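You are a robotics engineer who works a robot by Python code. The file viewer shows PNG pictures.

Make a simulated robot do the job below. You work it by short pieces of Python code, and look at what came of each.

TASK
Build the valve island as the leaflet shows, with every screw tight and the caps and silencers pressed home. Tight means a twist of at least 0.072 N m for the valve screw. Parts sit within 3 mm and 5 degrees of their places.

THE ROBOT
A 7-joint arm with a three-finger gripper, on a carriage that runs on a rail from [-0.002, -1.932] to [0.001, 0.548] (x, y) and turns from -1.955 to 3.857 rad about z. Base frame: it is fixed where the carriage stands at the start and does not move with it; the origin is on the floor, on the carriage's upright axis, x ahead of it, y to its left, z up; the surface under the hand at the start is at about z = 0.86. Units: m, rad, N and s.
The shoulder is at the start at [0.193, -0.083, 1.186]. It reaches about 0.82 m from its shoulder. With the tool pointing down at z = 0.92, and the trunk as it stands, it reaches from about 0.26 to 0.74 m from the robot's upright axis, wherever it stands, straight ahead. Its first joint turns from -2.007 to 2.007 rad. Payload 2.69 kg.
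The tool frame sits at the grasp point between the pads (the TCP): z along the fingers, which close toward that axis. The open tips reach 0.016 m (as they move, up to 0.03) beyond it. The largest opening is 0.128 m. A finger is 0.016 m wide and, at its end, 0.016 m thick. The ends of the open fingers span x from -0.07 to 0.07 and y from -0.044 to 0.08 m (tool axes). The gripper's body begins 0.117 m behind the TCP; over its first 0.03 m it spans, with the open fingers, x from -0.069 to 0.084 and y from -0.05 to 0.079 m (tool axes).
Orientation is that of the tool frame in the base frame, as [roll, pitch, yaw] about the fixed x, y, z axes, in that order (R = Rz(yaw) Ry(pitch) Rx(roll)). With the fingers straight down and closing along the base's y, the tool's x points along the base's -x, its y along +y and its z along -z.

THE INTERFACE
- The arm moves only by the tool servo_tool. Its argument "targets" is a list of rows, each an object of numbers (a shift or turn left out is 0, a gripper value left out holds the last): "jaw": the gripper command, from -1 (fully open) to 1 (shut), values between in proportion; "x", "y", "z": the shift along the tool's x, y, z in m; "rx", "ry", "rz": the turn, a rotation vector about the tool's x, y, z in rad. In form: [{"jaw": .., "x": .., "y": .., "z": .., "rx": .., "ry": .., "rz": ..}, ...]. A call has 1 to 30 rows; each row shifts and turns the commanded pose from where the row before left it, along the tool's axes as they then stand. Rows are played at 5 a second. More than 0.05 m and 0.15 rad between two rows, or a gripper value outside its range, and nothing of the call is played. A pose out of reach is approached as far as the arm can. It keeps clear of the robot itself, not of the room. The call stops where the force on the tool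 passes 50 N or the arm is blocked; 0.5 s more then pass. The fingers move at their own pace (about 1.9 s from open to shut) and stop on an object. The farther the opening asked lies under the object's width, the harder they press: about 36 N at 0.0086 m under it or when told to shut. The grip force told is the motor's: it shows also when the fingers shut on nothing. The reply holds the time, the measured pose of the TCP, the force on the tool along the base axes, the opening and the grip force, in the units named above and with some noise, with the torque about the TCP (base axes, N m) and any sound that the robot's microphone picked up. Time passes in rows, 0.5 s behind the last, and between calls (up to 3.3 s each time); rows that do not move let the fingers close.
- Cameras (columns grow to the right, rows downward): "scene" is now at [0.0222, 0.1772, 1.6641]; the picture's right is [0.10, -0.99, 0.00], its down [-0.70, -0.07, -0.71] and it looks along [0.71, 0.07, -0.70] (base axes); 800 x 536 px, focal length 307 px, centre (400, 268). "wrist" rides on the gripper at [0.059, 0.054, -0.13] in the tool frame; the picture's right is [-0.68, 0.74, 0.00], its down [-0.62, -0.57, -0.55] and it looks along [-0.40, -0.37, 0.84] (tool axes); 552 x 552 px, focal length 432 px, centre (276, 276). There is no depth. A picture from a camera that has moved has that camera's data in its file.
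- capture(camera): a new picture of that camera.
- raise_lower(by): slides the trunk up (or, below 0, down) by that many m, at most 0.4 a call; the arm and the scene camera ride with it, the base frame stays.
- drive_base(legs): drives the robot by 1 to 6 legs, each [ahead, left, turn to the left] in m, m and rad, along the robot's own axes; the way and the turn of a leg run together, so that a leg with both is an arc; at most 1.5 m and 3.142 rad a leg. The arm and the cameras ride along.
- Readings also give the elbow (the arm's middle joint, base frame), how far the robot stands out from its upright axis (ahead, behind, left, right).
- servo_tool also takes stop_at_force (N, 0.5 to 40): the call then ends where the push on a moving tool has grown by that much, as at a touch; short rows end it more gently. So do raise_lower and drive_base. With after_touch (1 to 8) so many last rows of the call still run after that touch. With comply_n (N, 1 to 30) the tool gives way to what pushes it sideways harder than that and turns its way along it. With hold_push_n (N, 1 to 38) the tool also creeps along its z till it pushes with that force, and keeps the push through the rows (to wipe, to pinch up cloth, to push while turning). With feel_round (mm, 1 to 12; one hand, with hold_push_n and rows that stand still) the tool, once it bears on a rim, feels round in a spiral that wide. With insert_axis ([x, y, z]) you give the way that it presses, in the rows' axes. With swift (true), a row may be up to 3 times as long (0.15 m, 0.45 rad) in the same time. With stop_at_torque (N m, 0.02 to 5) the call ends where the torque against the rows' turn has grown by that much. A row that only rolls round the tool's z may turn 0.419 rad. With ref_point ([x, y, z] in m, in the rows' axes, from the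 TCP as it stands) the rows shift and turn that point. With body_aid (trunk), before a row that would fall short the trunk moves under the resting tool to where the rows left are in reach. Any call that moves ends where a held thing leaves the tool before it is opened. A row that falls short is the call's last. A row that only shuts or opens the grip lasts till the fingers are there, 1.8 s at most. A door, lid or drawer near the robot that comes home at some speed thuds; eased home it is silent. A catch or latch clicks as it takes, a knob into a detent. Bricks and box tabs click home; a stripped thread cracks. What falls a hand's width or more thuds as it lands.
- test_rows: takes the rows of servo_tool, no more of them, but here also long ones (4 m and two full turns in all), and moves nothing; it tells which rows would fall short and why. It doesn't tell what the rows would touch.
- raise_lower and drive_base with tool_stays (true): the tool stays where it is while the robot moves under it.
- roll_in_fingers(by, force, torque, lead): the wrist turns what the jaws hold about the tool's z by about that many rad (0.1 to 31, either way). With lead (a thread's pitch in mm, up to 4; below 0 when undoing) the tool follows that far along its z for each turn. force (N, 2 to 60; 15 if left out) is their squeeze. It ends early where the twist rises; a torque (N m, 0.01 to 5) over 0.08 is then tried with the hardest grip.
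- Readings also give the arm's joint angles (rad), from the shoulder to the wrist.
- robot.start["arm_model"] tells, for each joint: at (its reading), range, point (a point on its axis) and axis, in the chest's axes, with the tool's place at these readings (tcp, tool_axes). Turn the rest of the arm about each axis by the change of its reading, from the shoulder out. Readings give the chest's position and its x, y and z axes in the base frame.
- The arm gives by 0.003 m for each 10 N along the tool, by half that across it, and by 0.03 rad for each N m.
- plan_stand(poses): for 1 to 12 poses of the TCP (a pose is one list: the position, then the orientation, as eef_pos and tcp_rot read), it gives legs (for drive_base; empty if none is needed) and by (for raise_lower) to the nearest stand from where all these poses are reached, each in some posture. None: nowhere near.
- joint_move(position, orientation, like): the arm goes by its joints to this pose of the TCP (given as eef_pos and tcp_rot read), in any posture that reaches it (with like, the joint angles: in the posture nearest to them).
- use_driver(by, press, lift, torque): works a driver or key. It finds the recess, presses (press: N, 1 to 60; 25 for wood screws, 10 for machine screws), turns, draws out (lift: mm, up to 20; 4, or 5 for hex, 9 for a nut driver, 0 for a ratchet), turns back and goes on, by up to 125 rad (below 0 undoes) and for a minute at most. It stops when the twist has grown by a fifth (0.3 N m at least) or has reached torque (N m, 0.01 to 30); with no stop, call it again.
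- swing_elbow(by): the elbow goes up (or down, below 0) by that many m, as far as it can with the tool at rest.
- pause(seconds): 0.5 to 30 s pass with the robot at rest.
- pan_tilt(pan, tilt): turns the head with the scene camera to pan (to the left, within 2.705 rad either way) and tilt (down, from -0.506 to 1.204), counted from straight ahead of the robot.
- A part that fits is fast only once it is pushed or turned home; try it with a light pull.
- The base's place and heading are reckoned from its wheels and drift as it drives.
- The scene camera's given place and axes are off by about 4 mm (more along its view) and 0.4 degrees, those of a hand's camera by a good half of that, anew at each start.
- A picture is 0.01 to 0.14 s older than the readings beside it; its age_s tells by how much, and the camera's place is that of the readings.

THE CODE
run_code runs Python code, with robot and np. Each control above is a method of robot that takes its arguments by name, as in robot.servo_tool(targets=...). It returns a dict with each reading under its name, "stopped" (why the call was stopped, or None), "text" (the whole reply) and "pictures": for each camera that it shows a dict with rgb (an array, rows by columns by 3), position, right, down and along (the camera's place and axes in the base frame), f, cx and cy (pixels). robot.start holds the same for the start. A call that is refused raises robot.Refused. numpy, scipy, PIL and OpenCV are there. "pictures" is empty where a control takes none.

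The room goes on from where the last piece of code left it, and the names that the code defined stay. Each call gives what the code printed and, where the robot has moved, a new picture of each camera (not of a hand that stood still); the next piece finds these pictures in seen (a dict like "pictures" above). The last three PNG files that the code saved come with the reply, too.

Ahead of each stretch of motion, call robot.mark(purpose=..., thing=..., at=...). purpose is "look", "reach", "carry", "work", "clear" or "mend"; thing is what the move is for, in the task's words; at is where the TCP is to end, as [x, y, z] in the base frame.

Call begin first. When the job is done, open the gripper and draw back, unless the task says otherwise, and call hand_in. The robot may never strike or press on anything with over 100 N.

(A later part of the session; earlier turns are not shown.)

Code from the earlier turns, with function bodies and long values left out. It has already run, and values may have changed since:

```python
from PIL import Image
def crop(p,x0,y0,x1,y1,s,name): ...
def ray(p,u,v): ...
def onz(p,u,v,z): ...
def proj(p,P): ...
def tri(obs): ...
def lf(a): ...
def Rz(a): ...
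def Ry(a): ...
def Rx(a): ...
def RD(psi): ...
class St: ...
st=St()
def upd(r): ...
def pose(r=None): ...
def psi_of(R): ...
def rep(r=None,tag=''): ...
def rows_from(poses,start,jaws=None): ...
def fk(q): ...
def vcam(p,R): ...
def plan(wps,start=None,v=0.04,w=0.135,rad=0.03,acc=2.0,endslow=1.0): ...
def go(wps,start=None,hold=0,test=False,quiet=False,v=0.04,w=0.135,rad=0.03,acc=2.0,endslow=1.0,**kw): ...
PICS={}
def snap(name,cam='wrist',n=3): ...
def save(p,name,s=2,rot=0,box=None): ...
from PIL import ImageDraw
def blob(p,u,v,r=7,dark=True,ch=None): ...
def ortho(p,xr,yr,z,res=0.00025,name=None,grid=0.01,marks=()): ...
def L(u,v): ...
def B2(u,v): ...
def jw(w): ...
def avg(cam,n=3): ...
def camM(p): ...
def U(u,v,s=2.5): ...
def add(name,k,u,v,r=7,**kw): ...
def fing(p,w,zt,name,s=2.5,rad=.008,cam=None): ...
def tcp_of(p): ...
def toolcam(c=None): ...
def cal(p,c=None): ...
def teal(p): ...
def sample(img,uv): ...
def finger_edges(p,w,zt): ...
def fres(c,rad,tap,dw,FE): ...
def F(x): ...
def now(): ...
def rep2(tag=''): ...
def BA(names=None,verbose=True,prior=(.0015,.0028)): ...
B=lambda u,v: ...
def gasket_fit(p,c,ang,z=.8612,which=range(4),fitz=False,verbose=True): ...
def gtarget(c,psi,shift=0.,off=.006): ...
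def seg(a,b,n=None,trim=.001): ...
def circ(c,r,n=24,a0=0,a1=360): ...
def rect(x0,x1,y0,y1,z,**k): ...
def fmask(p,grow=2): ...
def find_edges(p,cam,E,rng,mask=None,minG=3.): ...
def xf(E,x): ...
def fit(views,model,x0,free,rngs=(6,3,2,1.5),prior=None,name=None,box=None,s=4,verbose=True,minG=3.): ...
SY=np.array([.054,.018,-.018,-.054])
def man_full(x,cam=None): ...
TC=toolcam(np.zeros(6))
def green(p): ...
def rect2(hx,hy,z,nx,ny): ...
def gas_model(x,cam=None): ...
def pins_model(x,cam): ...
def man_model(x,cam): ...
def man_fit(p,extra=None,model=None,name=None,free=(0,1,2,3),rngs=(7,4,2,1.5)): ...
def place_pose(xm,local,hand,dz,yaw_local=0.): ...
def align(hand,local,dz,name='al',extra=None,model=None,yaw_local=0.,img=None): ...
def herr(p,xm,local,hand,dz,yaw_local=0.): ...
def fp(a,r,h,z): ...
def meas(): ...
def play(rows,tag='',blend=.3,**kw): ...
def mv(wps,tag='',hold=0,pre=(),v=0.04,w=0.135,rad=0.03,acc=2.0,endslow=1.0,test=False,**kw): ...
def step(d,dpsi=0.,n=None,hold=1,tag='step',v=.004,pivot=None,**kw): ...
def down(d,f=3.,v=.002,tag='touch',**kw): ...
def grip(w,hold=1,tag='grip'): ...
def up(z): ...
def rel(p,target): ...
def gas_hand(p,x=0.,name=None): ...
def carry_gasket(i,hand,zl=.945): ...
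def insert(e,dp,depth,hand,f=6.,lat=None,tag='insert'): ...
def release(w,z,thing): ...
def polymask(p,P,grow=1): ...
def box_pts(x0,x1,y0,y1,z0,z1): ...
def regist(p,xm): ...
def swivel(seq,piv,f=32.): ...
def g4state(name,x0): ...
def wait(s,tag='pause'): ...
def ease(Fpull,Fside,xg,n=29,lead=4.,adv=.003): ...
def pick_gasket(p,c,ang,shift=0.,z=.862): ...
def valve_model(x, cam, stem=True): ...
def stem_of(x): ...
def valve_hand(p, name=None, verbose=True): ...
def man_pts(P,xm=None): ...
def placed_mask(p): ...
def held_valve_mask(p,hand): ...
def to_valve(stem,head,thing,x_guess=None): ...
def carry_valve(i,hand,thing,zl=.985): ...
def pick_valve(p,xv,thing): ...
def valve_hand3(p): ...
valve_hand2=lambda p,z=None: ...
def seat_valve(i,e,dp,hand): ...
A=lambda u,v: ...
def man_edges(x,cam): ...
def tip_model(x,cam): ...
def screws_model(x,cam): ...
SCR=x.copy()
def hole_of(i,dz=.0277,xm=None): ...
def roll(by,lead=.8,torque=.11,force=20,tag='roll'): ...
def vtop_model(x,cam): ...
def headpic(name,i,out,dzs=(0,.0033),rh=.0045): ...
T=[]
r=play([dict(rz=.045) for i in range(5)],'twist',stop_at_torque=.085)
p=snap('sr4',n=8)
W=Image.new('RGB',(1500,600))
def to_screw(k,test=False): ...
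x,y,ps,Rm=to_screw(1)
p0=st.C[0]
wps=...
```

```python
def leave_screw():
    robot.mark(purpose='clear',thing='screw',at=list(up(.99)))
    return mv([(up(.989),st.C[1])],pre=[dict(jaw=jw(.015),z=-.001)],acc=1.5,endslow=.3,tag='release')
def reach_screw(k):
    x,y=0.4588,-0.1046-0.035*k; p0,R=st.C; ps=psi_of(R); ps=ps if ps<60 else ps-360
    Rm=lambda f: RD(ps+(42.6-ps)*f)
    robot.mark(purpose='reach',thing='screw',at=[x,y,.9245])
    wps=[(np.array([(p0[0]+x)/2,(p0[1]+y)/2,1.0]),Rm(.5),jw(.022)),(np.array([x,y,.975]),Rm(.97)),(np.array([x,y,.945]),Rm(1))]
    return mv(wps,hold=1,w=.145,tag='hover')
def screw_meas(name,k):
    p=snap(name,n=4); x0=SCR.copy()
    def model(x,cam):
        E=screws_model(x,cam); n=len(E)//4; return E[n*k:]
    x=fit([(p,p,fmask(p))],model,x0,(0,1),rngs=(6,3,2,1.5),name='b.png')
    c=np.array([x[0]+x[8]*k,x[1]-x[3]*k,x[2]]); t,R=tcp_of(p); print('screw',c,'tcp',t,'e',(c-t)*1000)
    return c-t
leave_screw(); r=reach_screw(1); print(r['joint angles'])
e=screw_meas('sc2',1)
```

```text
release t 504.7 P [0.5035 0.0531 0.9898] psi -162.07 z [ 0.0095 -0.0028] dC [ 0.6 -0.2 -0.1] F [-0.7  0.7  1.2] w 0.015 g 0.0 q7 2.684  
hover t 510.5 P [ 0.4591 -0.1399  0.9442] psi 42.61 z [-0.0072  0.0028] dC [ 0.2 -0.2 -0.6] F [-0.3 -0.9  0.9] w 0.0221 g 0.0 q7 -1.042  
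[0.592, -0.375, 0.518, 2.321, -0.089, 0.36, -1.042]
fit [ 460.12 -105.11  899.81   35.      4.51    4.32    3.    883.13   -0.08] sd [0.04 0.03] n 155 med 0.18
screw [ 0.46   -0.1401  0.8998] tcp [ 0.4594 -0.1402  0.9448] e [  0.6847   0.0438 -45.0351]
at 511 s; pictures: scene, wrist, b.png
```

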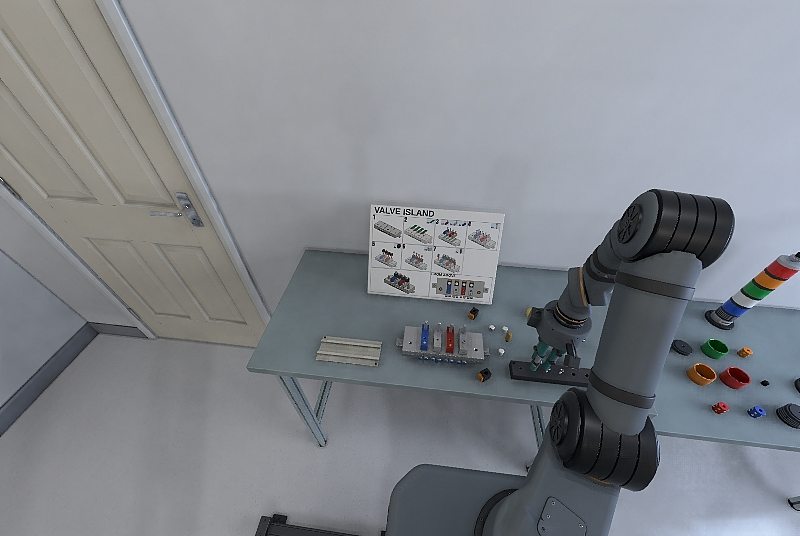

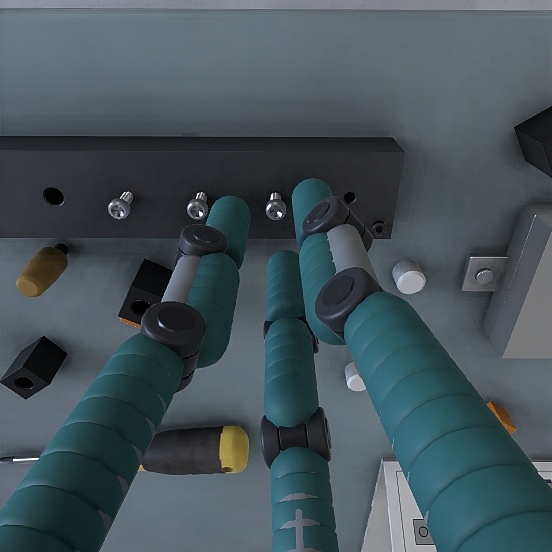

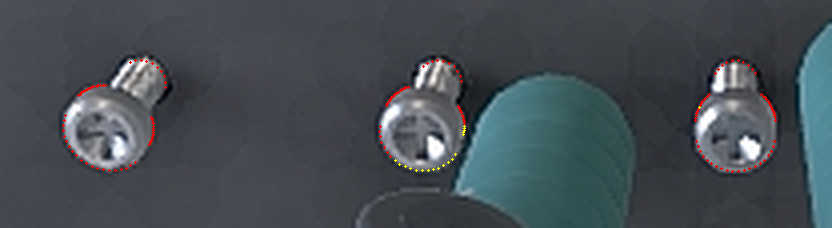

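```python
def pick_screw(e,i):
    pm,Rm=meas(); st.C=(st.C[0],Rm)
    tgt=st.C[0]+e+[0,0,.0247]
    mv([(tgt,RD(42.6))],v=.012,hold=1,tag='down')
    r=play([dict(jaw=1.),dict(x=0.)],'grip')
    return r
def carry_screw(i):
    h=hole_of(i); p0=st.C[0]
    robot.mark(purpose='carry',thing='screw',at=[h[0],h[1],.9497])
    wps=[(np.array([p0[0],p0[1],1.005]),RD(42.6)),(np.array([h[0]-.02,0.0,1.005]),RD(42.6)),(np.array([h[0]-.012,h[1]-.01,1.003]),RD(42.6)),(np.array([h[0],h[1],.987]),RD(42.6))]
    return mv(wps,hold=1,v=.035,rad=.025,tag='carry')
r=pick_screw(e,2)
p=snap('sc2g'); save(p,'a.png',6,box=(216,160,336,300))
```

```text
down t 511.6 P [ 0.459  -0.1408  0.9247] psi 42.41 z [0.0024 0.002 ] dC [-0.4 -0.8  0.2] F [ 1.  -1.2 -0.3] w 0.0221 g 0.1 q7 -1.03  
grip t 512.8 P [ 0.4587 -0.1395  0.9245] psi 42.44 z [ 0.0027 -0.0061] dC [-0.5  0.4 -0. ] F [ 0.05  0.09 -0.11] w 0.0087 g 35.7 q7 -0.991
at 513 s; pictures: scene, wrist, a.png
```

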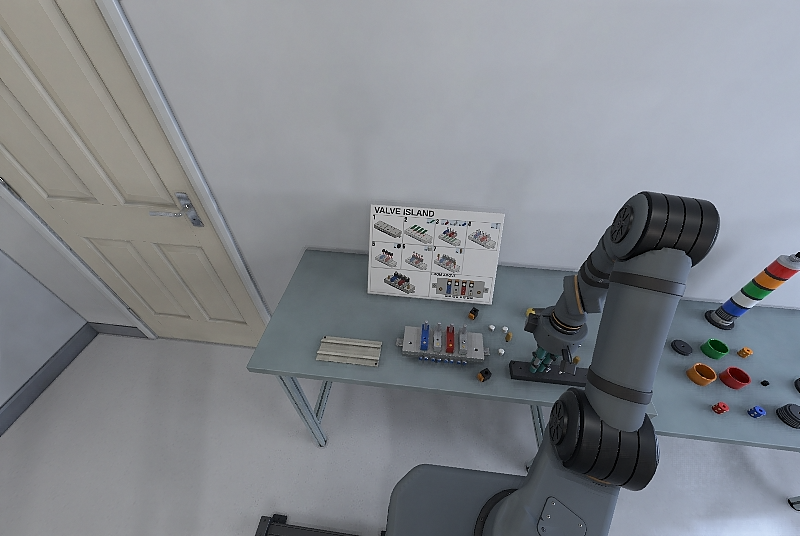

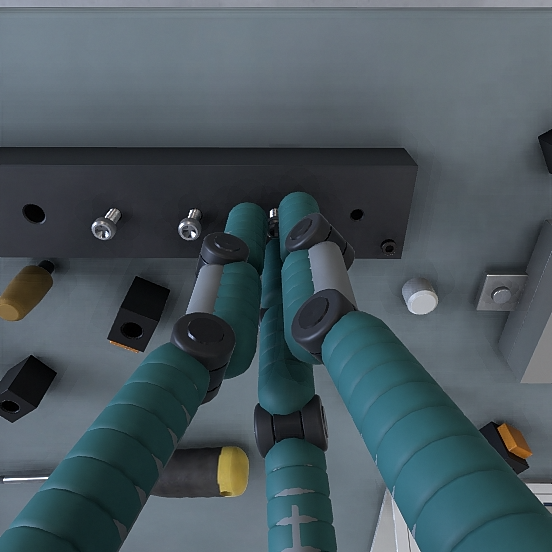

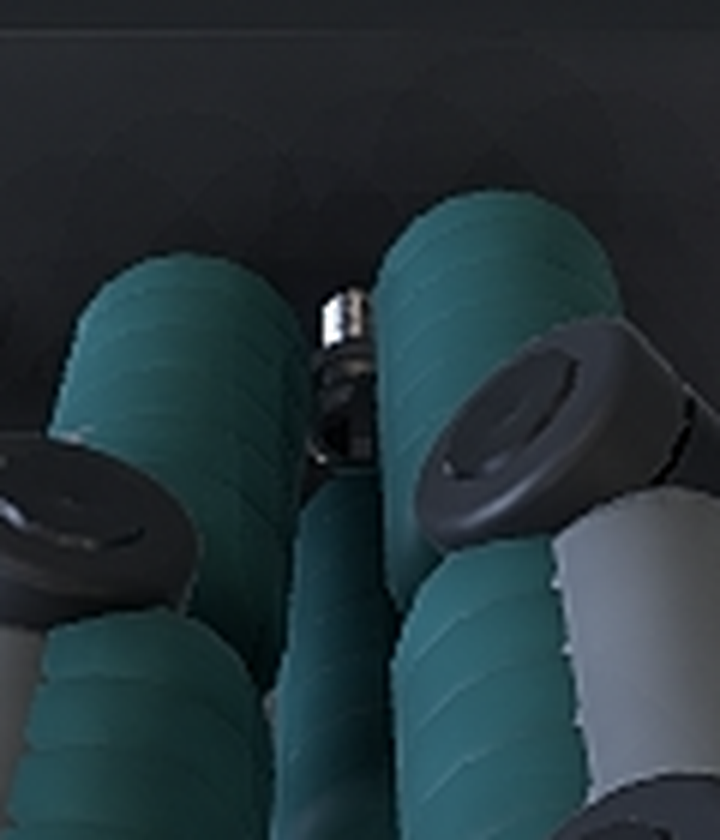

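```python
def screw_err(name,i):
    p=snap(name,n=4); xm=man_fit(p,placed_mask(p)); t,R=tcp_of(p)
    h=hole_of(i,xm=xm); bt=man_pts([[-.027,SY[i],.0287]],xm)[0]; u=proj(p,bt)
    b=blob(p,u[0],u[1],r=10,dark=False,ch=[0,1,-1]); B=onz(p,b[0],b[1],bt[2]); h2=B+Rz(np.degrees(xm[3]))@np.array([.015,0,-.001])
    tip=t+R@np.array([0,0,.063]); print('hole',h,'by button',h2,'tip',tip)
    box=(245,160,305,250)
    im=Image.fromarray((255*(p['rgb'][box[1]:box[3],box[0]:box[2]]/255.)**.7).astype(np.uint8)).resize((720,1080),Image.BICUBIC)
    D=ImageDraw.Draw(im)
    for z in [.024,.028,.05,.055,.06,.063]:
        u=(proj(TC,[0,0,z])-box[:2])*12; D.ellipse([u[0]-3,u[1]-3,u[0]+3,u[1]+3],fill=(255,0,0)); D.text((u[0]+40,u[1]),str(z),fill=(255,255,0))
    a=np.linspace(0,2*np.pi,40)
    for u in (proj(TC,np.stack([.0024*np.cos(a),.0024*np.sin(a),0*a+.063],1))-box[:2])*12: D.ellipse([u[0]-1,u[1]-1,u[0]+1,u[1]+1],fill=(0,255,0))
    im.save('a.png'); e=(h+h2)/2-tip; print('e',e*1000); return e
r=carry_screw(2); e=screw_err('sh3',2)
```

```text
carry t 515.5 P [0.5034 0.0883 0.9874] psi 42.51 z [ 0.0059 -0.0014] dC [-0.  -0.5  0.3] F [ 0.1 -0.6  0.5] w 0.0087 g 36.5 q7 -0.548  
fit [515.1  106.86 891.04  -1.01   0.     0.    42.   115.     2.63  12.    36.   -15.2   94.     4.5   27.     8.5    1.97   1.26] sd [0.04 0.03 0.06 0.41] n 183 med 0.12
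hole [0.5031 0.0889 0.9187] by button [0.5036 0.0889 0.9187] tip [0.5042 0.0878 0.9252]
e [-0.8675  1.141  -6.4245]
at 515 s; pictures: scene, wrist, a.png
```

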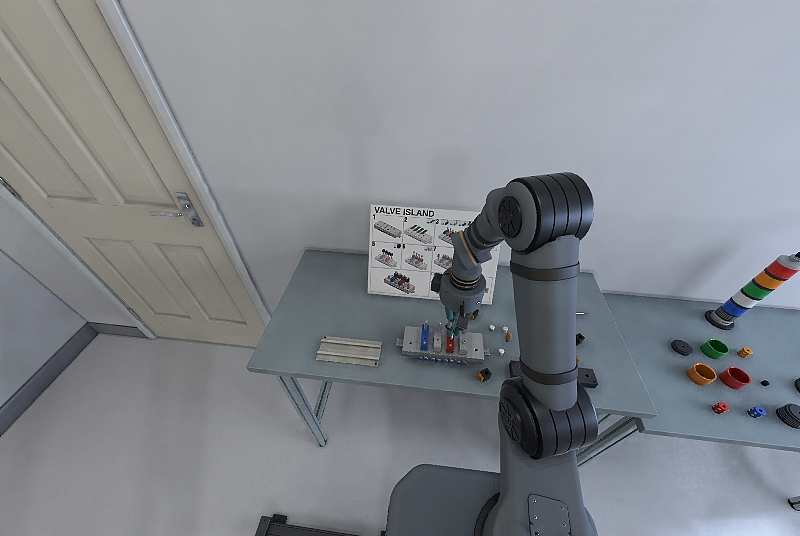

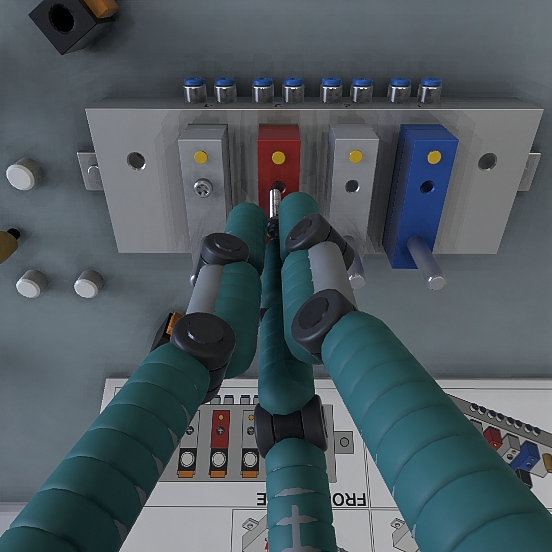

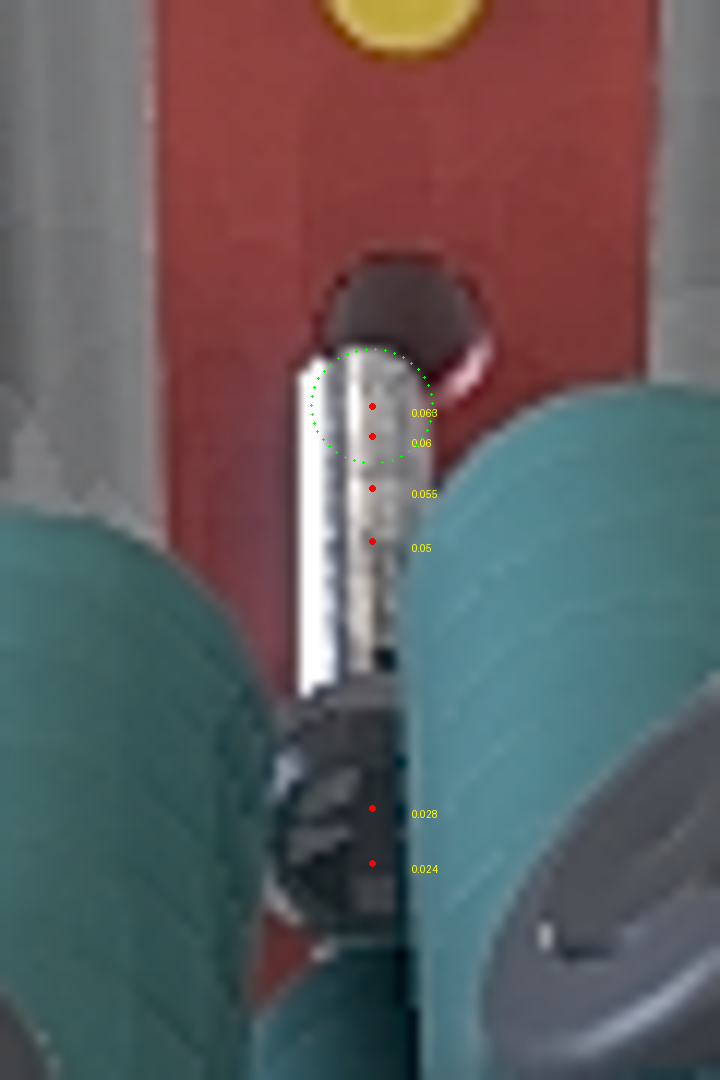

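```python
def lower_screw(e):
    pm,Rm=meas(); p0=st.C[0]; R0=st.C[1]
    d=np.array([e[0],e[1],0]); n=13; depth=0.040
    poses=[(p0+d-[0,0,.001],R0)]+[(p0+d-[0,0,.001+(depth-.001)*(i+1)/n],R0) for i in range(n)]
    return play(rows_from(poses,st.C),'insert',stop_at_force=4.)
r=lower_screw([-.0006,.0012]); 
p=snap('si3b'); xm=man_fit(p,placed_mask(p)); t,R=tcp_of(p); print('hole in tool',R.T@(hole_of(2,xm=xm)-t)); save(p,'a.png',6,box=(216,160,336,300))
```

```text
insert t 518.9 P [0.5027 0.0893 0.9501] psi 42.38 z [ 0.0065 -0.0019] dC [-0.1 -0.6 -0. ] F [ 0.1 -2.6  0.7] w 0.0087 g 36.3 q7 -0.499 STOP: stopped in row 14: the force on the tool changed by as much as was asked; the commanded pose now lies on the row's line, as far along as the tool got 
fit [514.69 107.21 890.42  -3.86   0.     0.    42.   115.     2.63  12.    36.   -15.2   94.     4.5   27.     8.5    1.97   1.26] sd [0.05 0.03 0.05 0.49] n 159 med 0.19
hole in tool [0.0003 0.0005 0.0325]
at 519 s; pictures: scene, wrist, a.png
```

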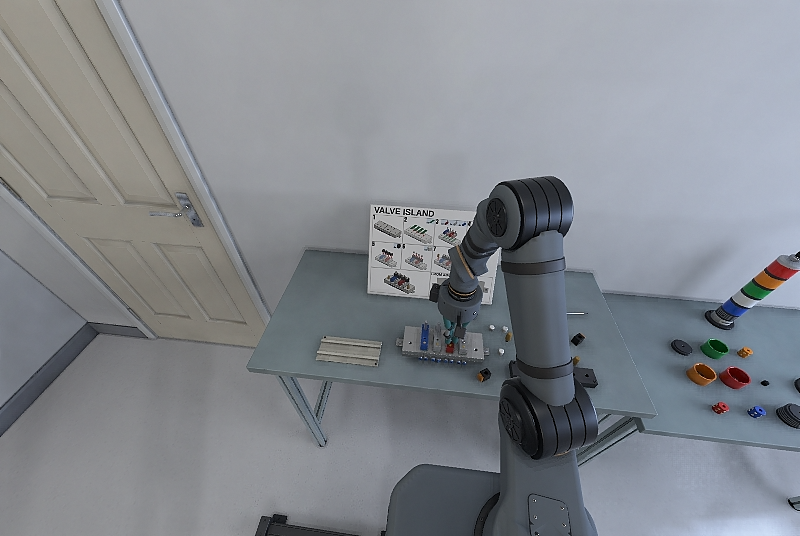

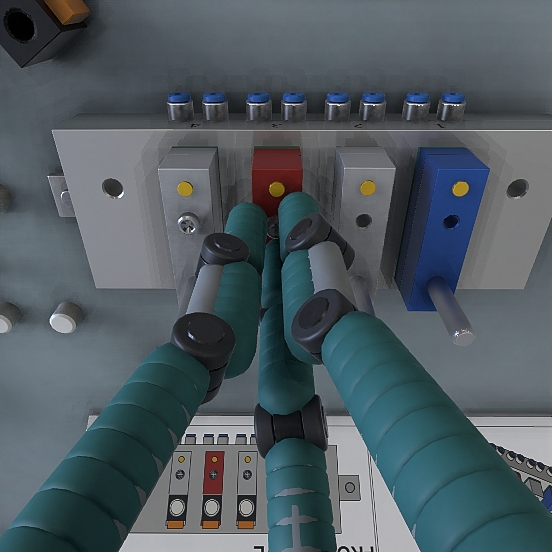

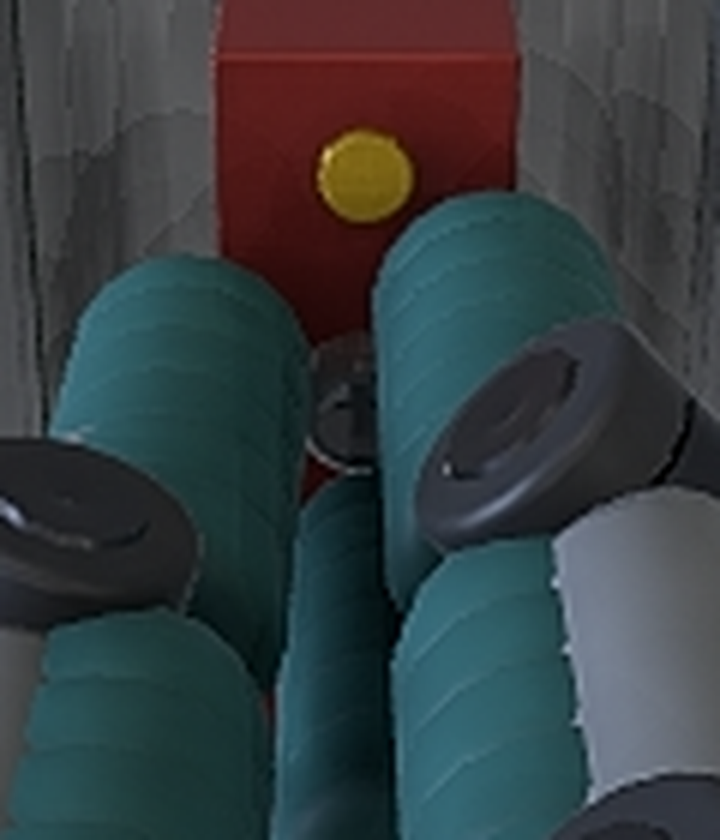

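```python
robot.mark(purpose='work',thing='screw',at=[0.5027,0.0893,0.9475])
r=roll(31,lead=.6,torque=.12)
snap('sr5','wrist',8); headpic('sr5',2,'a.png')
```

```text
roll t 582.7 P [0.5033 0.0894 0.9467] psi -158.2 z [-0.0073 -0.0065] F [0.5, 0.2, -0.6] w 0.0144 q7 2.663
   ['mean force: [-0.14, 0.09, 0.08]', 'fingers rolled: 22.34', 'strokes: 8']
fit [515.19 106.58 889.38  -3.99   0.     0.    42.   115.     2.63  12.    36.   -15.2   94.     4.5   27.     8.5    1.97   1.26] sd [0.05 0.03 0.06 0.63] n 143 med 0.28
fit [515.13  89.3  916.53   2.83   0.     0.  ] sd [0.12 0.12 0.58 4.22] n 50 med 0.18
hole in tool [ 0.0003 -0.      0.0304]
at 583 s; pictures: scene, wrist, b.png, a.png
```

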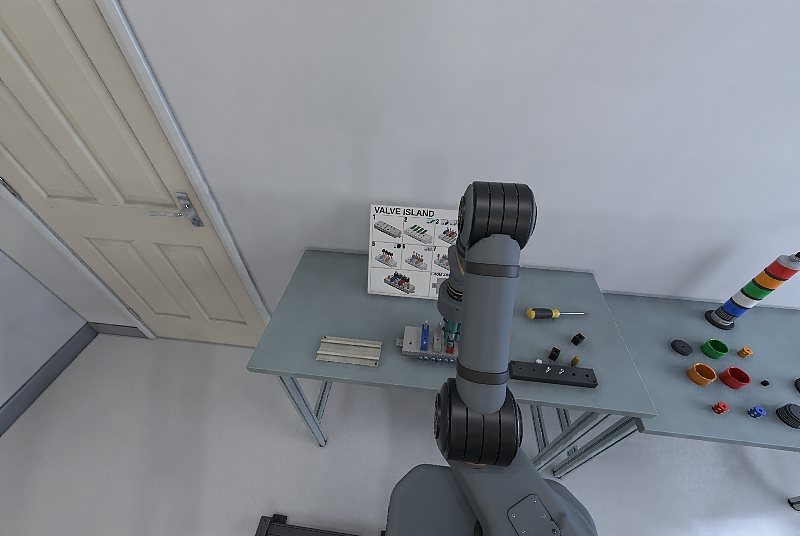

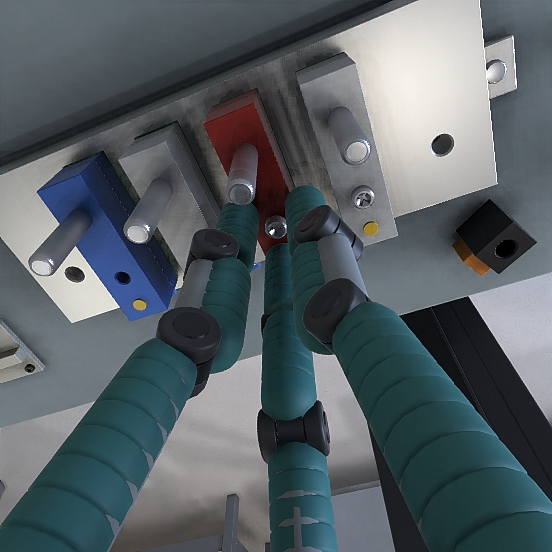

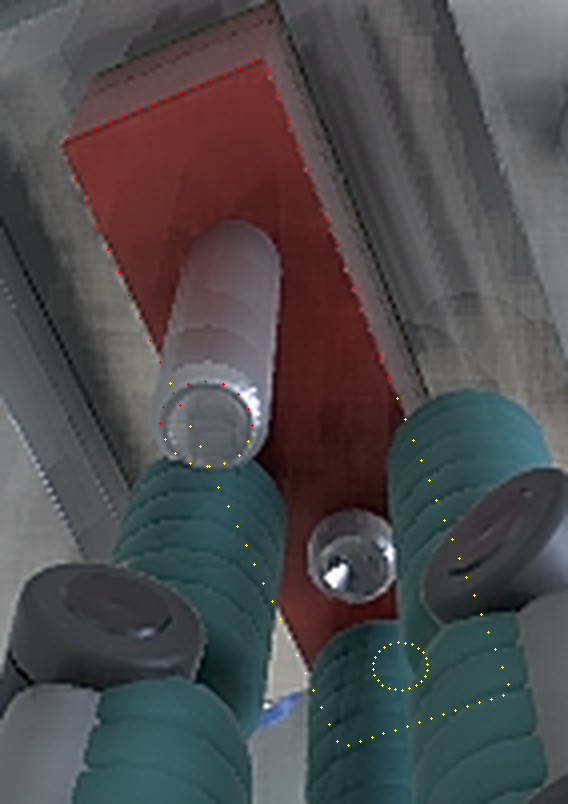

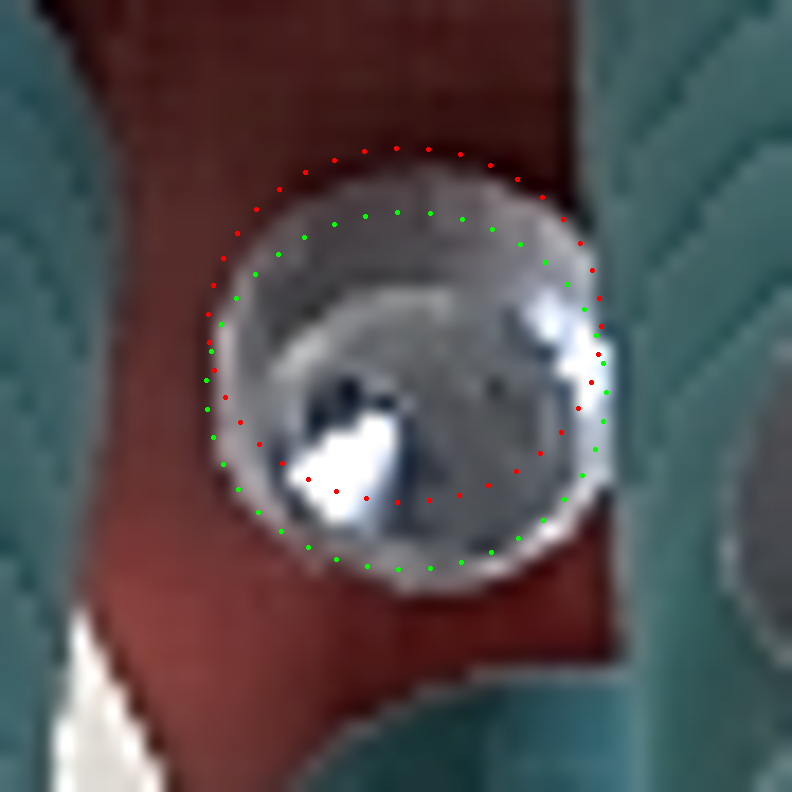

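```python
r=roll(10,lead=.1,torque=.12)
snap('sr6','wrist',8); headpic('sr6',2,'a.png')
```

```text
roll t 616.3 P [0.5053 0.0875 0.9486] psi -118.8 z [ 0.0019 -0.0141] F [-0.4, -0.2, 0.6] w 0.0096 q7 2.028
   ['mean force: [-0.1, 0.35, 0.14]', 'fingers rolled: 3.142', 'strokes: 2', 'stopped: the grip shut on nothing']
fit [515.52 105.36 889.7   -3.3    0.     0.    42.   115.     2.63  12.    36.   -15.2   94.     4.5   27.     8.5    1.97   1.26] sd [0.05 0.05 0.08 0.55] n 123 med 0.23
fit [515.49  88.2  916.8   -1.04   0.     0.  ] sd [0.11 0.09 0.52 2.95] n 43 med 0.06
hole in tool [ 0.0003 -0.003   0.032 ]
at 621 s; pictures: scene, wrist, b.png, a.png
```

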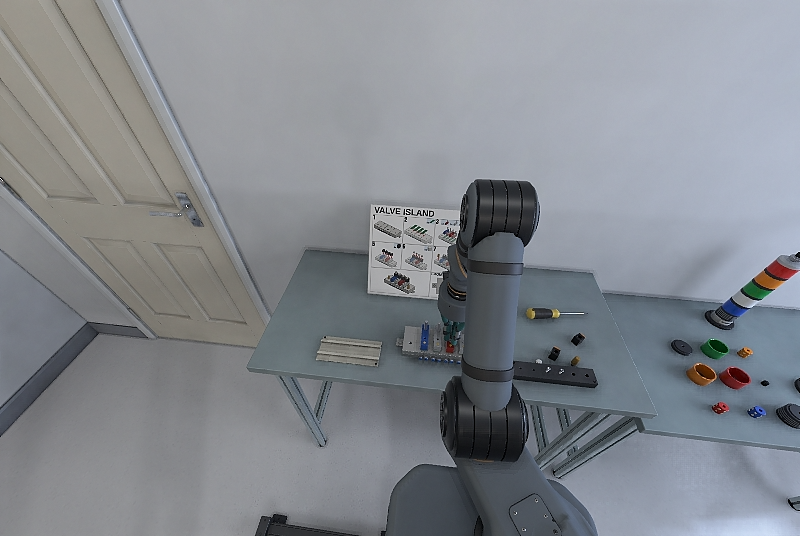

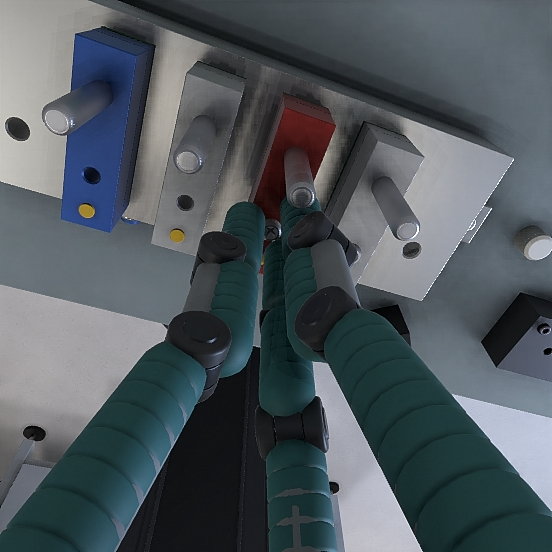

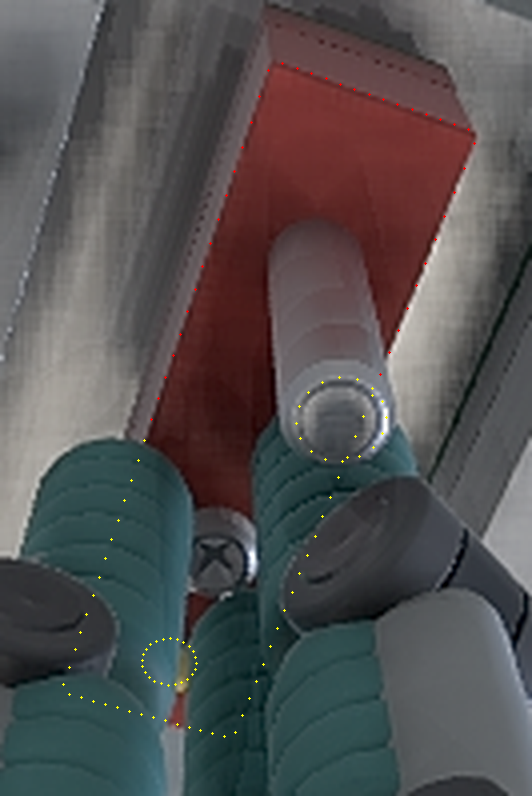

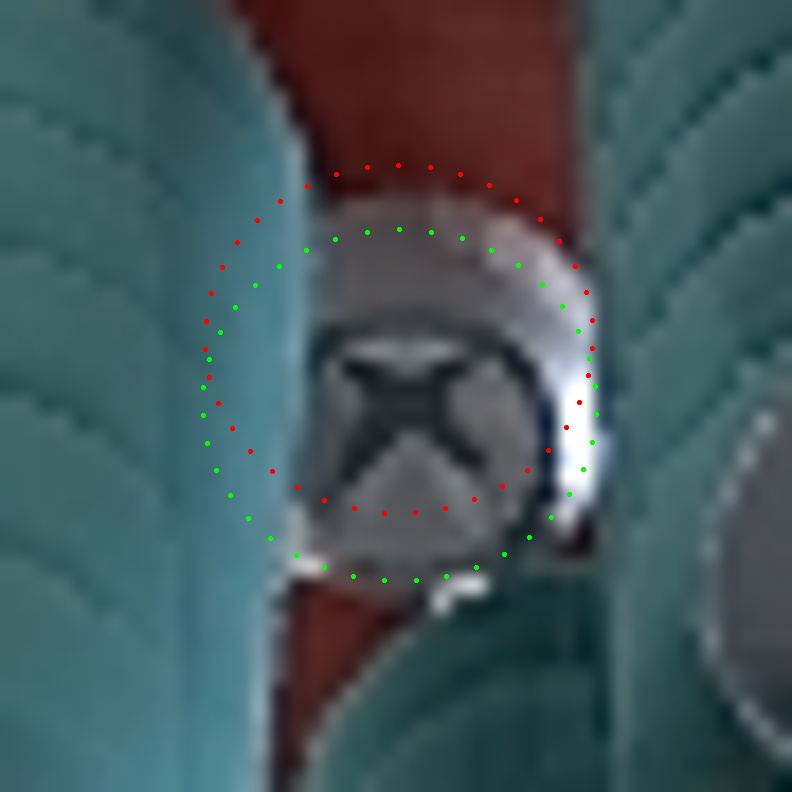

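```python
def head_model(x,cam,rh=.0045,hh=.0031):
    c=np.array(x[:3]); d=cam['position'][:2]-c[:2]; az=np.degrees(np.arctan2(d[1],d[0]))
    return np.vstack([circ(c,x[3],22,az-80,az+80),circ(c+[0,0,x[4]],x[3]*.98,22,az+100,az+260)])
def head_h(name,i,out=None,mask=True):
    p=PICS[name]; xm=man_fit(p,placed_mask(p)); h=hole_of(i,xm=xm)
    x=fit([(p,p,fmask(p) if mask else None)],head_model,[*h,.0045,.0031],(0,1),rngs=(3,2,1.5),name=out,s=14,verbose=False)
    d=p['position']-h; u=d[:2]/np.linalg.norm(d[:2]); e=x[:2]-h[:2]
    print(name,i,'gap %.2f mm'%(-(e@u)*d[2]/np.linalg.norm(d[:2])*1000),'side %.2f'%((u[0]*e[1]-u[1]*e[0])*1000),'d',d)
head_h('sr2',3,mask=False);head_h('sr1',3,mask=False);head_h('si3b',3,'a.png'); head_h('sh3',3); head_h('sr5',3,'b.png'); head_h('sr5',2,'c.png',mask=False)
print(st.r['text'])
```

```text
fit [516.01 106.87 888.6   -4.19   0.     0.    42.   115.     2.63  12.    36.   -15.2   94.     4.5   27.     8.5    1.97   1.26] sd [0.06 0.13 0.33 0.59] n 93 med 0.17
sr2 3 gap 0.51 mm side 0.43 d [0.0778 0.0084 0.1621]
fit [516.13 106.88 889.6   -3.37   0.     0.    42.   115.     2.63  12.    36.   -15.2   94.     4.5   27.     8.5    1.97   1.26] sd [0.08 0.18 0.51 0.54] n 97 med 0.13
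sr1 3 gap 2.57 mm side 0.46 d [0.0789 0.0045 0.1621]
fit [514.69 107.21 890.42  -3.86   0.     0.    42.   115.     2.63  12.    36.   -15.2   94.     4.5   27.     8.5    1.97   1.26] sd [0.05 0.03 0.05 0.49] n 159 med 0.19
si3b 3 gap 0.81 mm side -0.01 d [-0.0802  0.0363  0.1621]
fit [515.1  106.86 891.04  -1.01   0.     0.    42.   115.     2.63  12.    36.   -15.2   94.     4.5   27.     8.5    1.97   1.26] sd [0.04 0.03 0.06 0.41] n 183 med 0.12
sh3 3 gap 0.65 mm side 0.07 d [-0.0799  0.0353  0.199 ]
fit [515.19 106.58 889.38  -3.99   0.     0.    42.   115.     2.63  12.    36.   -15.2   94.     4.5   27.     8.5    1.97   1.26] sd [0.05 0.03 0.06 0.63] n 143 med 0.28
sr5 3 gap 0.44 mm side 0.24 d [0.0756 0.0092 0.1596]
fit [515.19 106.58 889.38  -3.99   0.     0.    42.   115.     2.63  12.    36.   -15.2   94.     4.5   27.     8.5    1.97   1.26] sd [0.05 0.03 0.06 0.63] n 143 med 0.28
sr5 2 gap 1.09 mm side 0.34 d [ 0.0755 -0.0268  0.1596]
clock: 616.3
eef_pos: [0.5046, 0.0881, 0.9484]
tcp_rot: [3.133, 0.01, 1.067]
wrist_force: [-0.4, -0.2, 0.6]
mean force: [-0.1, 0.35, 0.14]
torque: [0.03, 0.03, 0.04]
gripper_width: 0.0096
grasp_force: 35.6
joint angles: [-0.497, 0.463, 0.564, 2.169, -0.155, 0.471, 2.028]
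elbow: [0.3809, 0.0857, 1.4291]
trunk travel left (down, up): [-0.821, 0.169]
robot x, y, heading: [0.0005, -0.0002, 0.005]
stands out: [0.606, 0.218, 0.756, 2.146]
chest position: [-0.0011, 0.0031, 1.2032]
chest axes: [[1.0, 0.0077, 0.0001], [-0.0077, 1.0, 0.0], [-0.0001, 0.0, 1.0]]
head pan, tilt: [0.103, 0.777]
fingers rolled: 3.142
strokes: 2
stopped: the grip shut on nothing
at 621 s; pictures: a.png, b.png, c.png
```

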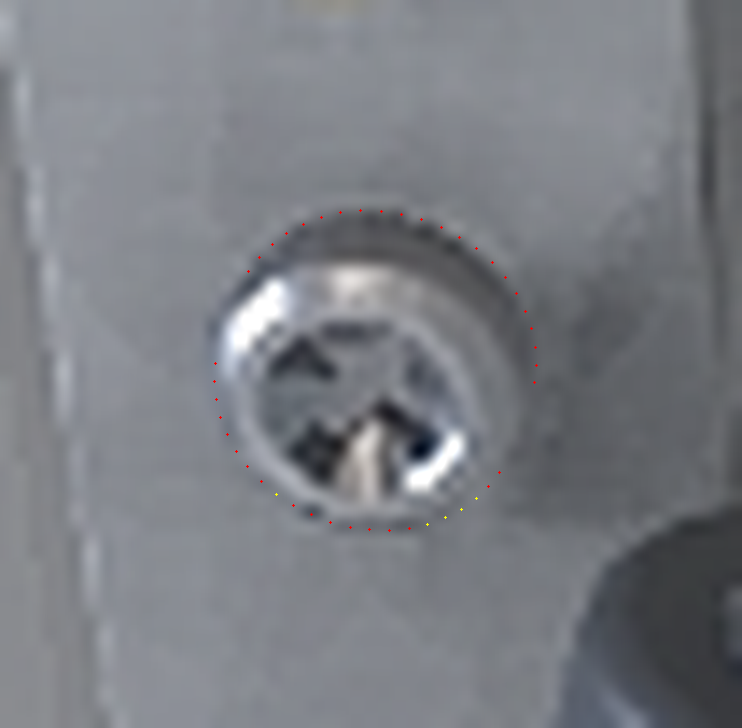

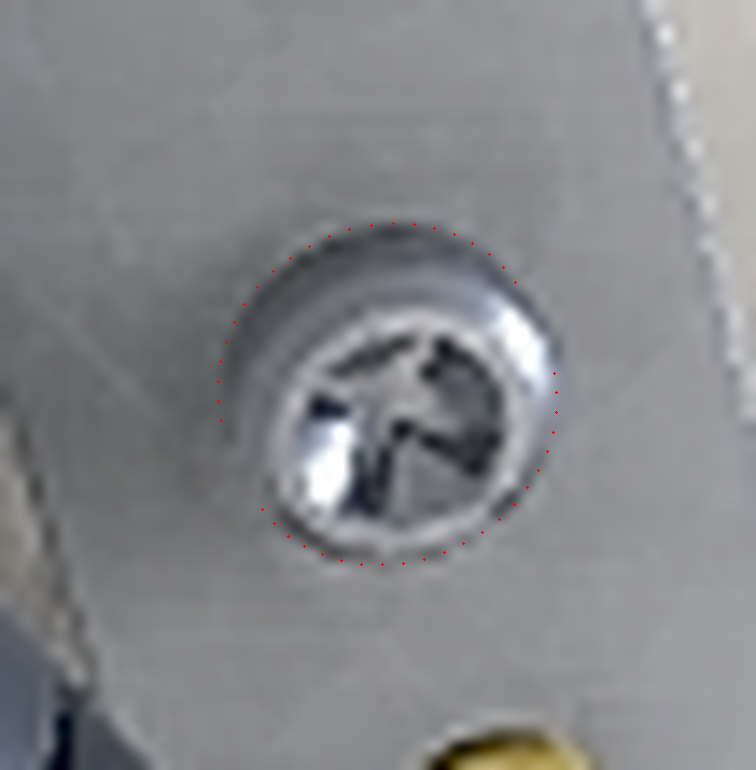

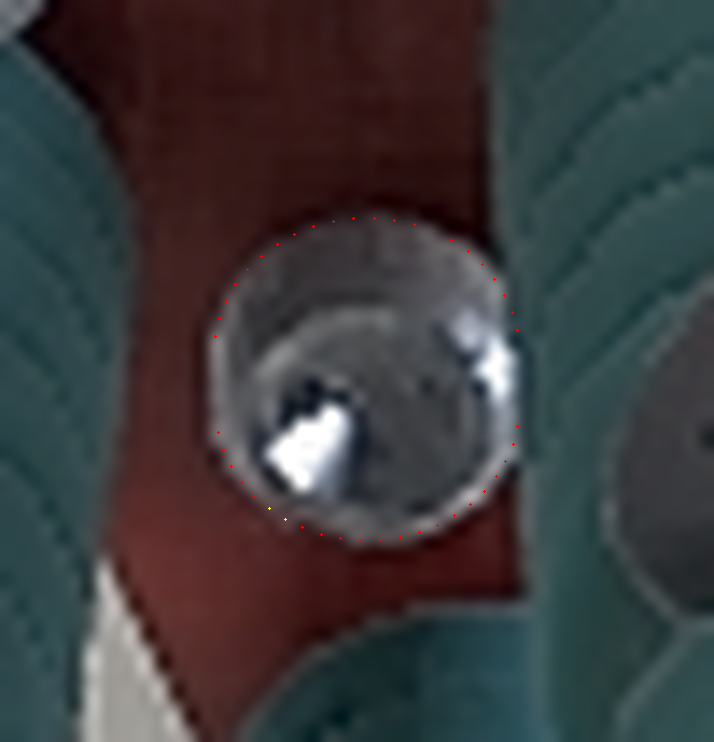

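```python
def hole_tool(name,i):
    p=PICS[name]; xm=man_fit(p,placed_mask(p)); t,R=tcp_of(p); h=hole_of(i,xm=xm); print(name,'hole in tool',R.T@(h-t)); return h-t
for n,i in [('sr2',3),('sr4',3),('sr5',2)]: hole_tool(n,i)
snap('sr7'); d=hole_tool('sr7',2)
st.C=meas(); p0=st.C[0]
robot.mark(purpose='mend',thing='screw',at=list(p0+d+[0,0,.0298]))
ps=psi_of(st.C[1])
mv([(p0+[d[0],d[1],0],RD(ps+20)),(p0+[d[0],d[1],0],RD(-45)),(p0+d+[0,0,.0298],RD(-35))],pre=[dict(jaw=jw(.015))],hold=1,rad=0,tag='centre',stop_at_force=5.)
snap('sr8'); d=hole_tool('sr8',2); print(d); save(PICS['sr8'],'a.png',6,box=(216,160,336,300))
```

```text
fit [516.01 106.87 888.6   -4.19   0.     0.    42.   115.     2.63  12.    36.   -15.2   94.     4.5   27.     8.5    1.97   1.26] sd [0.06 0.13 0.33 0.59] n 93 med 0.17
sr2 hole in tool [-0.0003  0.0003  0.0313]
fit [515.3  106.93 888.7   -2.18   0.     0.    42.   115.     2.63  12.    36.   -15.2   94.     4.5   27.     8.5    1.97   1.26] sd [0.04 0.03 0.07 0.66] n 131 med 0.19
sr4 hole in tool [-0.0001  0.0004  0.0299]
fit [515.19 106.58 889.38  -3.99   0.     0.    42.   115.     2.63  12.    36.   -15.2   94.     4.5   27.     8.5    1.97   1.26] sd [0.05 0.03 0.06 0.63] n 143 med 0.28
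sr5 hole in tool [0.     0.0006 0.0299]
fit [515.56 105.34 889.66  -3.29   0.     0.    42.   115.     2.63  12.    36.   -15.2   94.     4.5   27.     8.5    1.97   1.26] sd [0.05 0.05 0.08 0.55] n 123 med 0.20
sr7 hole in tool [-0.0005 -0.0027  0.0314]
centre t 629.0 P [0.5033 0.0897 0.9473] psi -34.89 z [0.0038 0.004 ] dC [0.4 1.3 0.2] F [-0.3 -0.1 -0.1] w 0.0145 g 0.0 q7 0.635  
fit [516.38  91.86 889.75  -1.79   0.     0.    42.   115.     2.63  12.    36.   -15.2   94.     4.5   27.     8.5    1.97   1.26] sd [0.08 0.08 0.29 1.66] n 44 med 0.26
sr8 hole in tool [-0.0097 -0.0127  0.0297]
[ 0.0008 -0.0159 -0.0298]
at 629 s; pictures: scene, wrist, a.png
```

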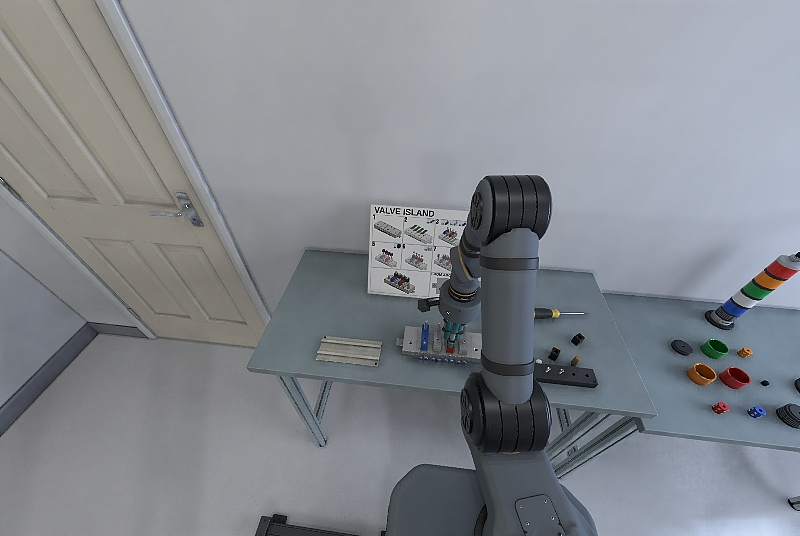

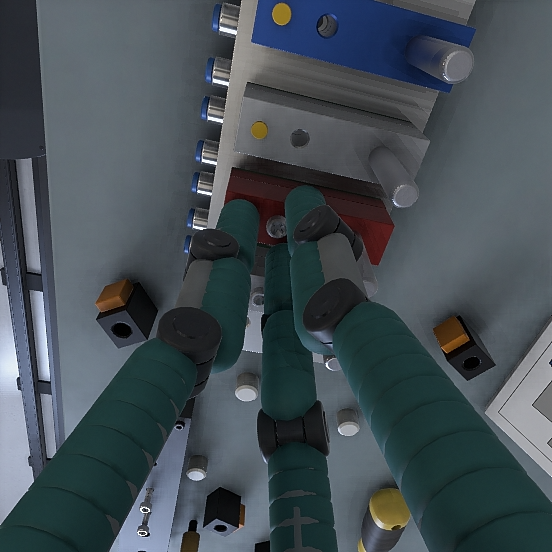

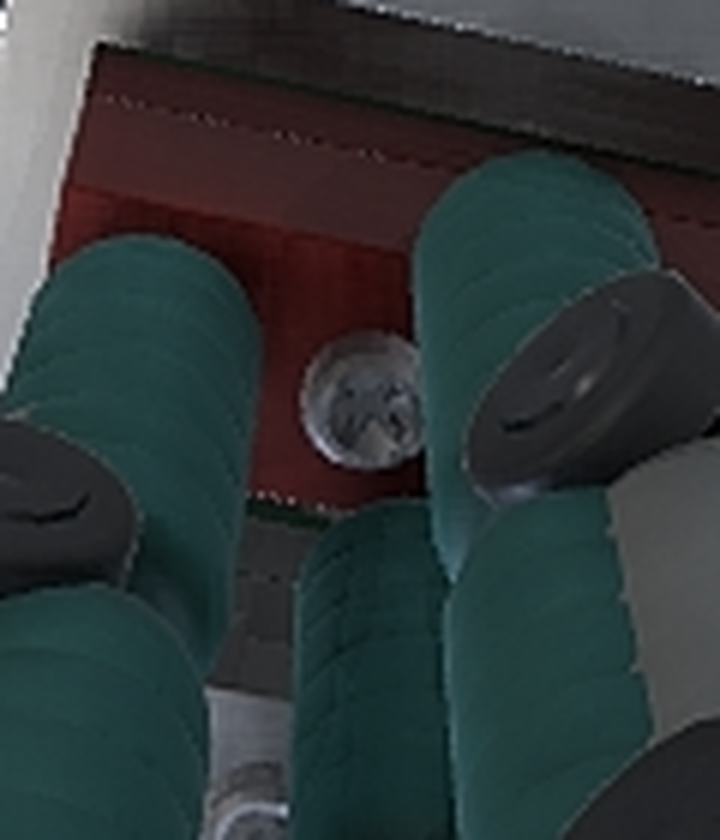

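```python
robot.mark(purpose='work',thing='screw',at=list(st.C[0]))
r=play([dict(jaw=1.),dict(x=0.)],'grip')
if r['gripper_width']>.008:
    r=play([dict(rz=.04),dict(rz=.08)]+[dict(rz=.11) for i in range(18)],'twist',stop_at_torque=.088)
snap('sr9'); save(PICS['sr9'],'a.png',6,box=(216,160,336,300))
```

```text
grip t 630.5 P [0.5032 0.0899 0.9465] psi -34.76 z [0.0046 0.004 ] dC [ 0.2  1.  -0.4] F [ 0.98  0.74 -0.13] w 0.0088 g 35.7 q7 0.635  
twist t 633.1 P [0.5031 0.0889 0.9463] psi -64.32 z [-0.0016  0.0072] dC [0. 0. 0.] F [0.7 0.8 1.6] w 0.0088 g 35.8 q7 1.094 STOP: stopped in row 7: the torque grew by the amount asked; the commanded pose is now the measured one
at 633 s; pictures: scene, wrist, a.png
```

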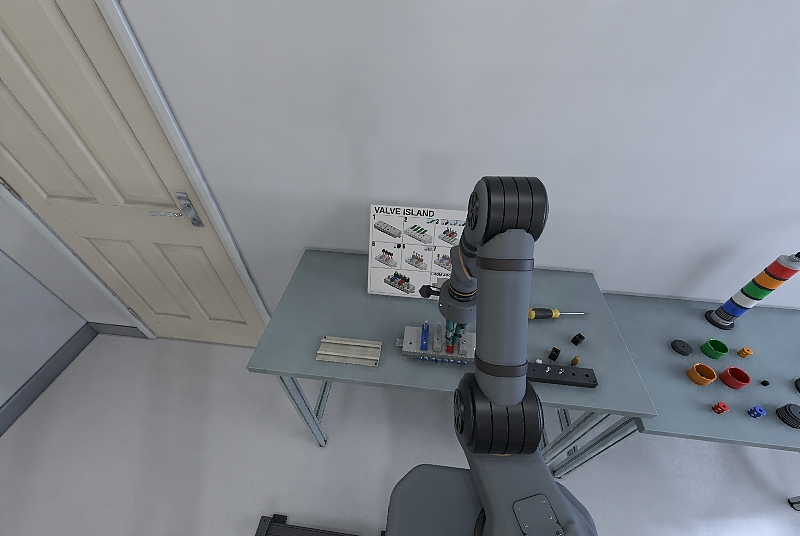

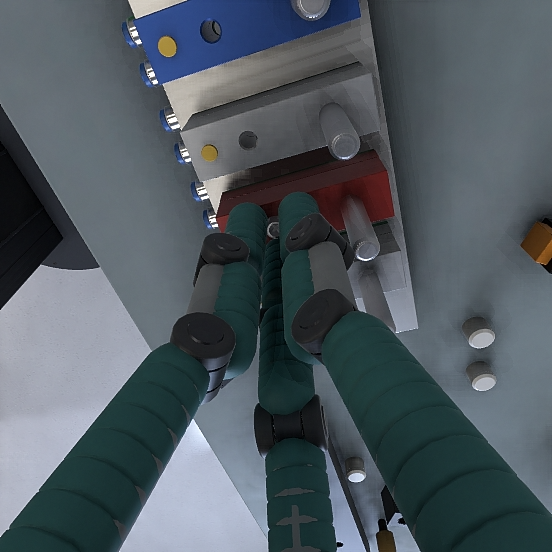

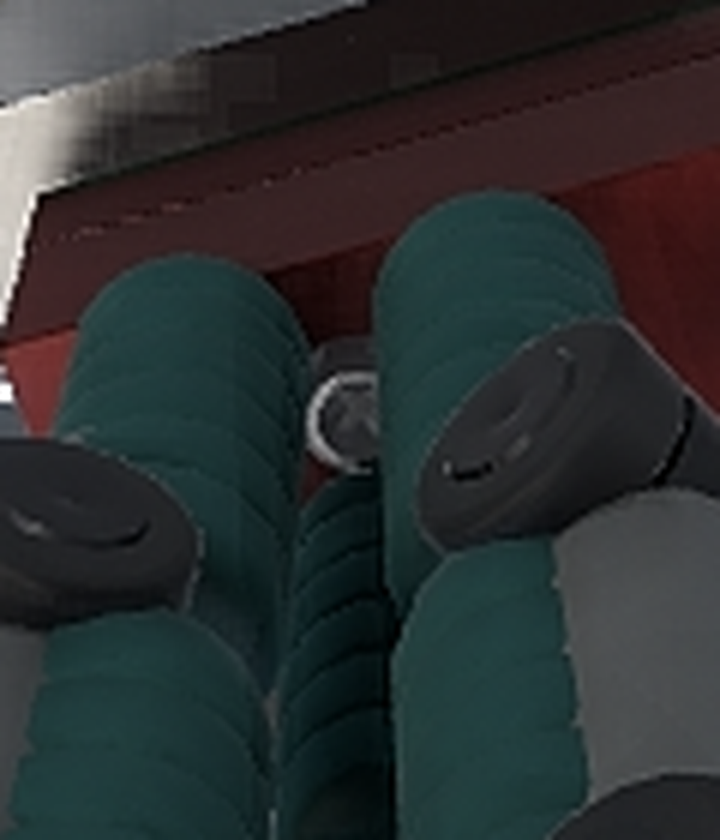

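```python
r=play([dict(rz=.04)]+[dict(rz=.1) for i in range(8)],'twist',stop_at_torque=.14)
if not r['stopped'] and r['gripper_width']>.008:
    r=play([dict(rz=.05) for i in range(10)],'twist',stop_at_torque=.088)
snap('sr10',n=6); save(PICS['sr10'],'a.png',6,box=(216,160,336,300))
```

```text
twist t 635.9 P [0.5026 0.089  0.9466] psi -99.09 z [-0.0019  0.0041] dC [0. 0. 0.] F [2.7 0.7 1.1] w 0.0088 g 36.0 q7 1.66 STOP: stopped in row 9: the torque grew by the amount asked; the commanded pose is now the measured one
at 636 s; pictures: scene, wrist, a.png
```

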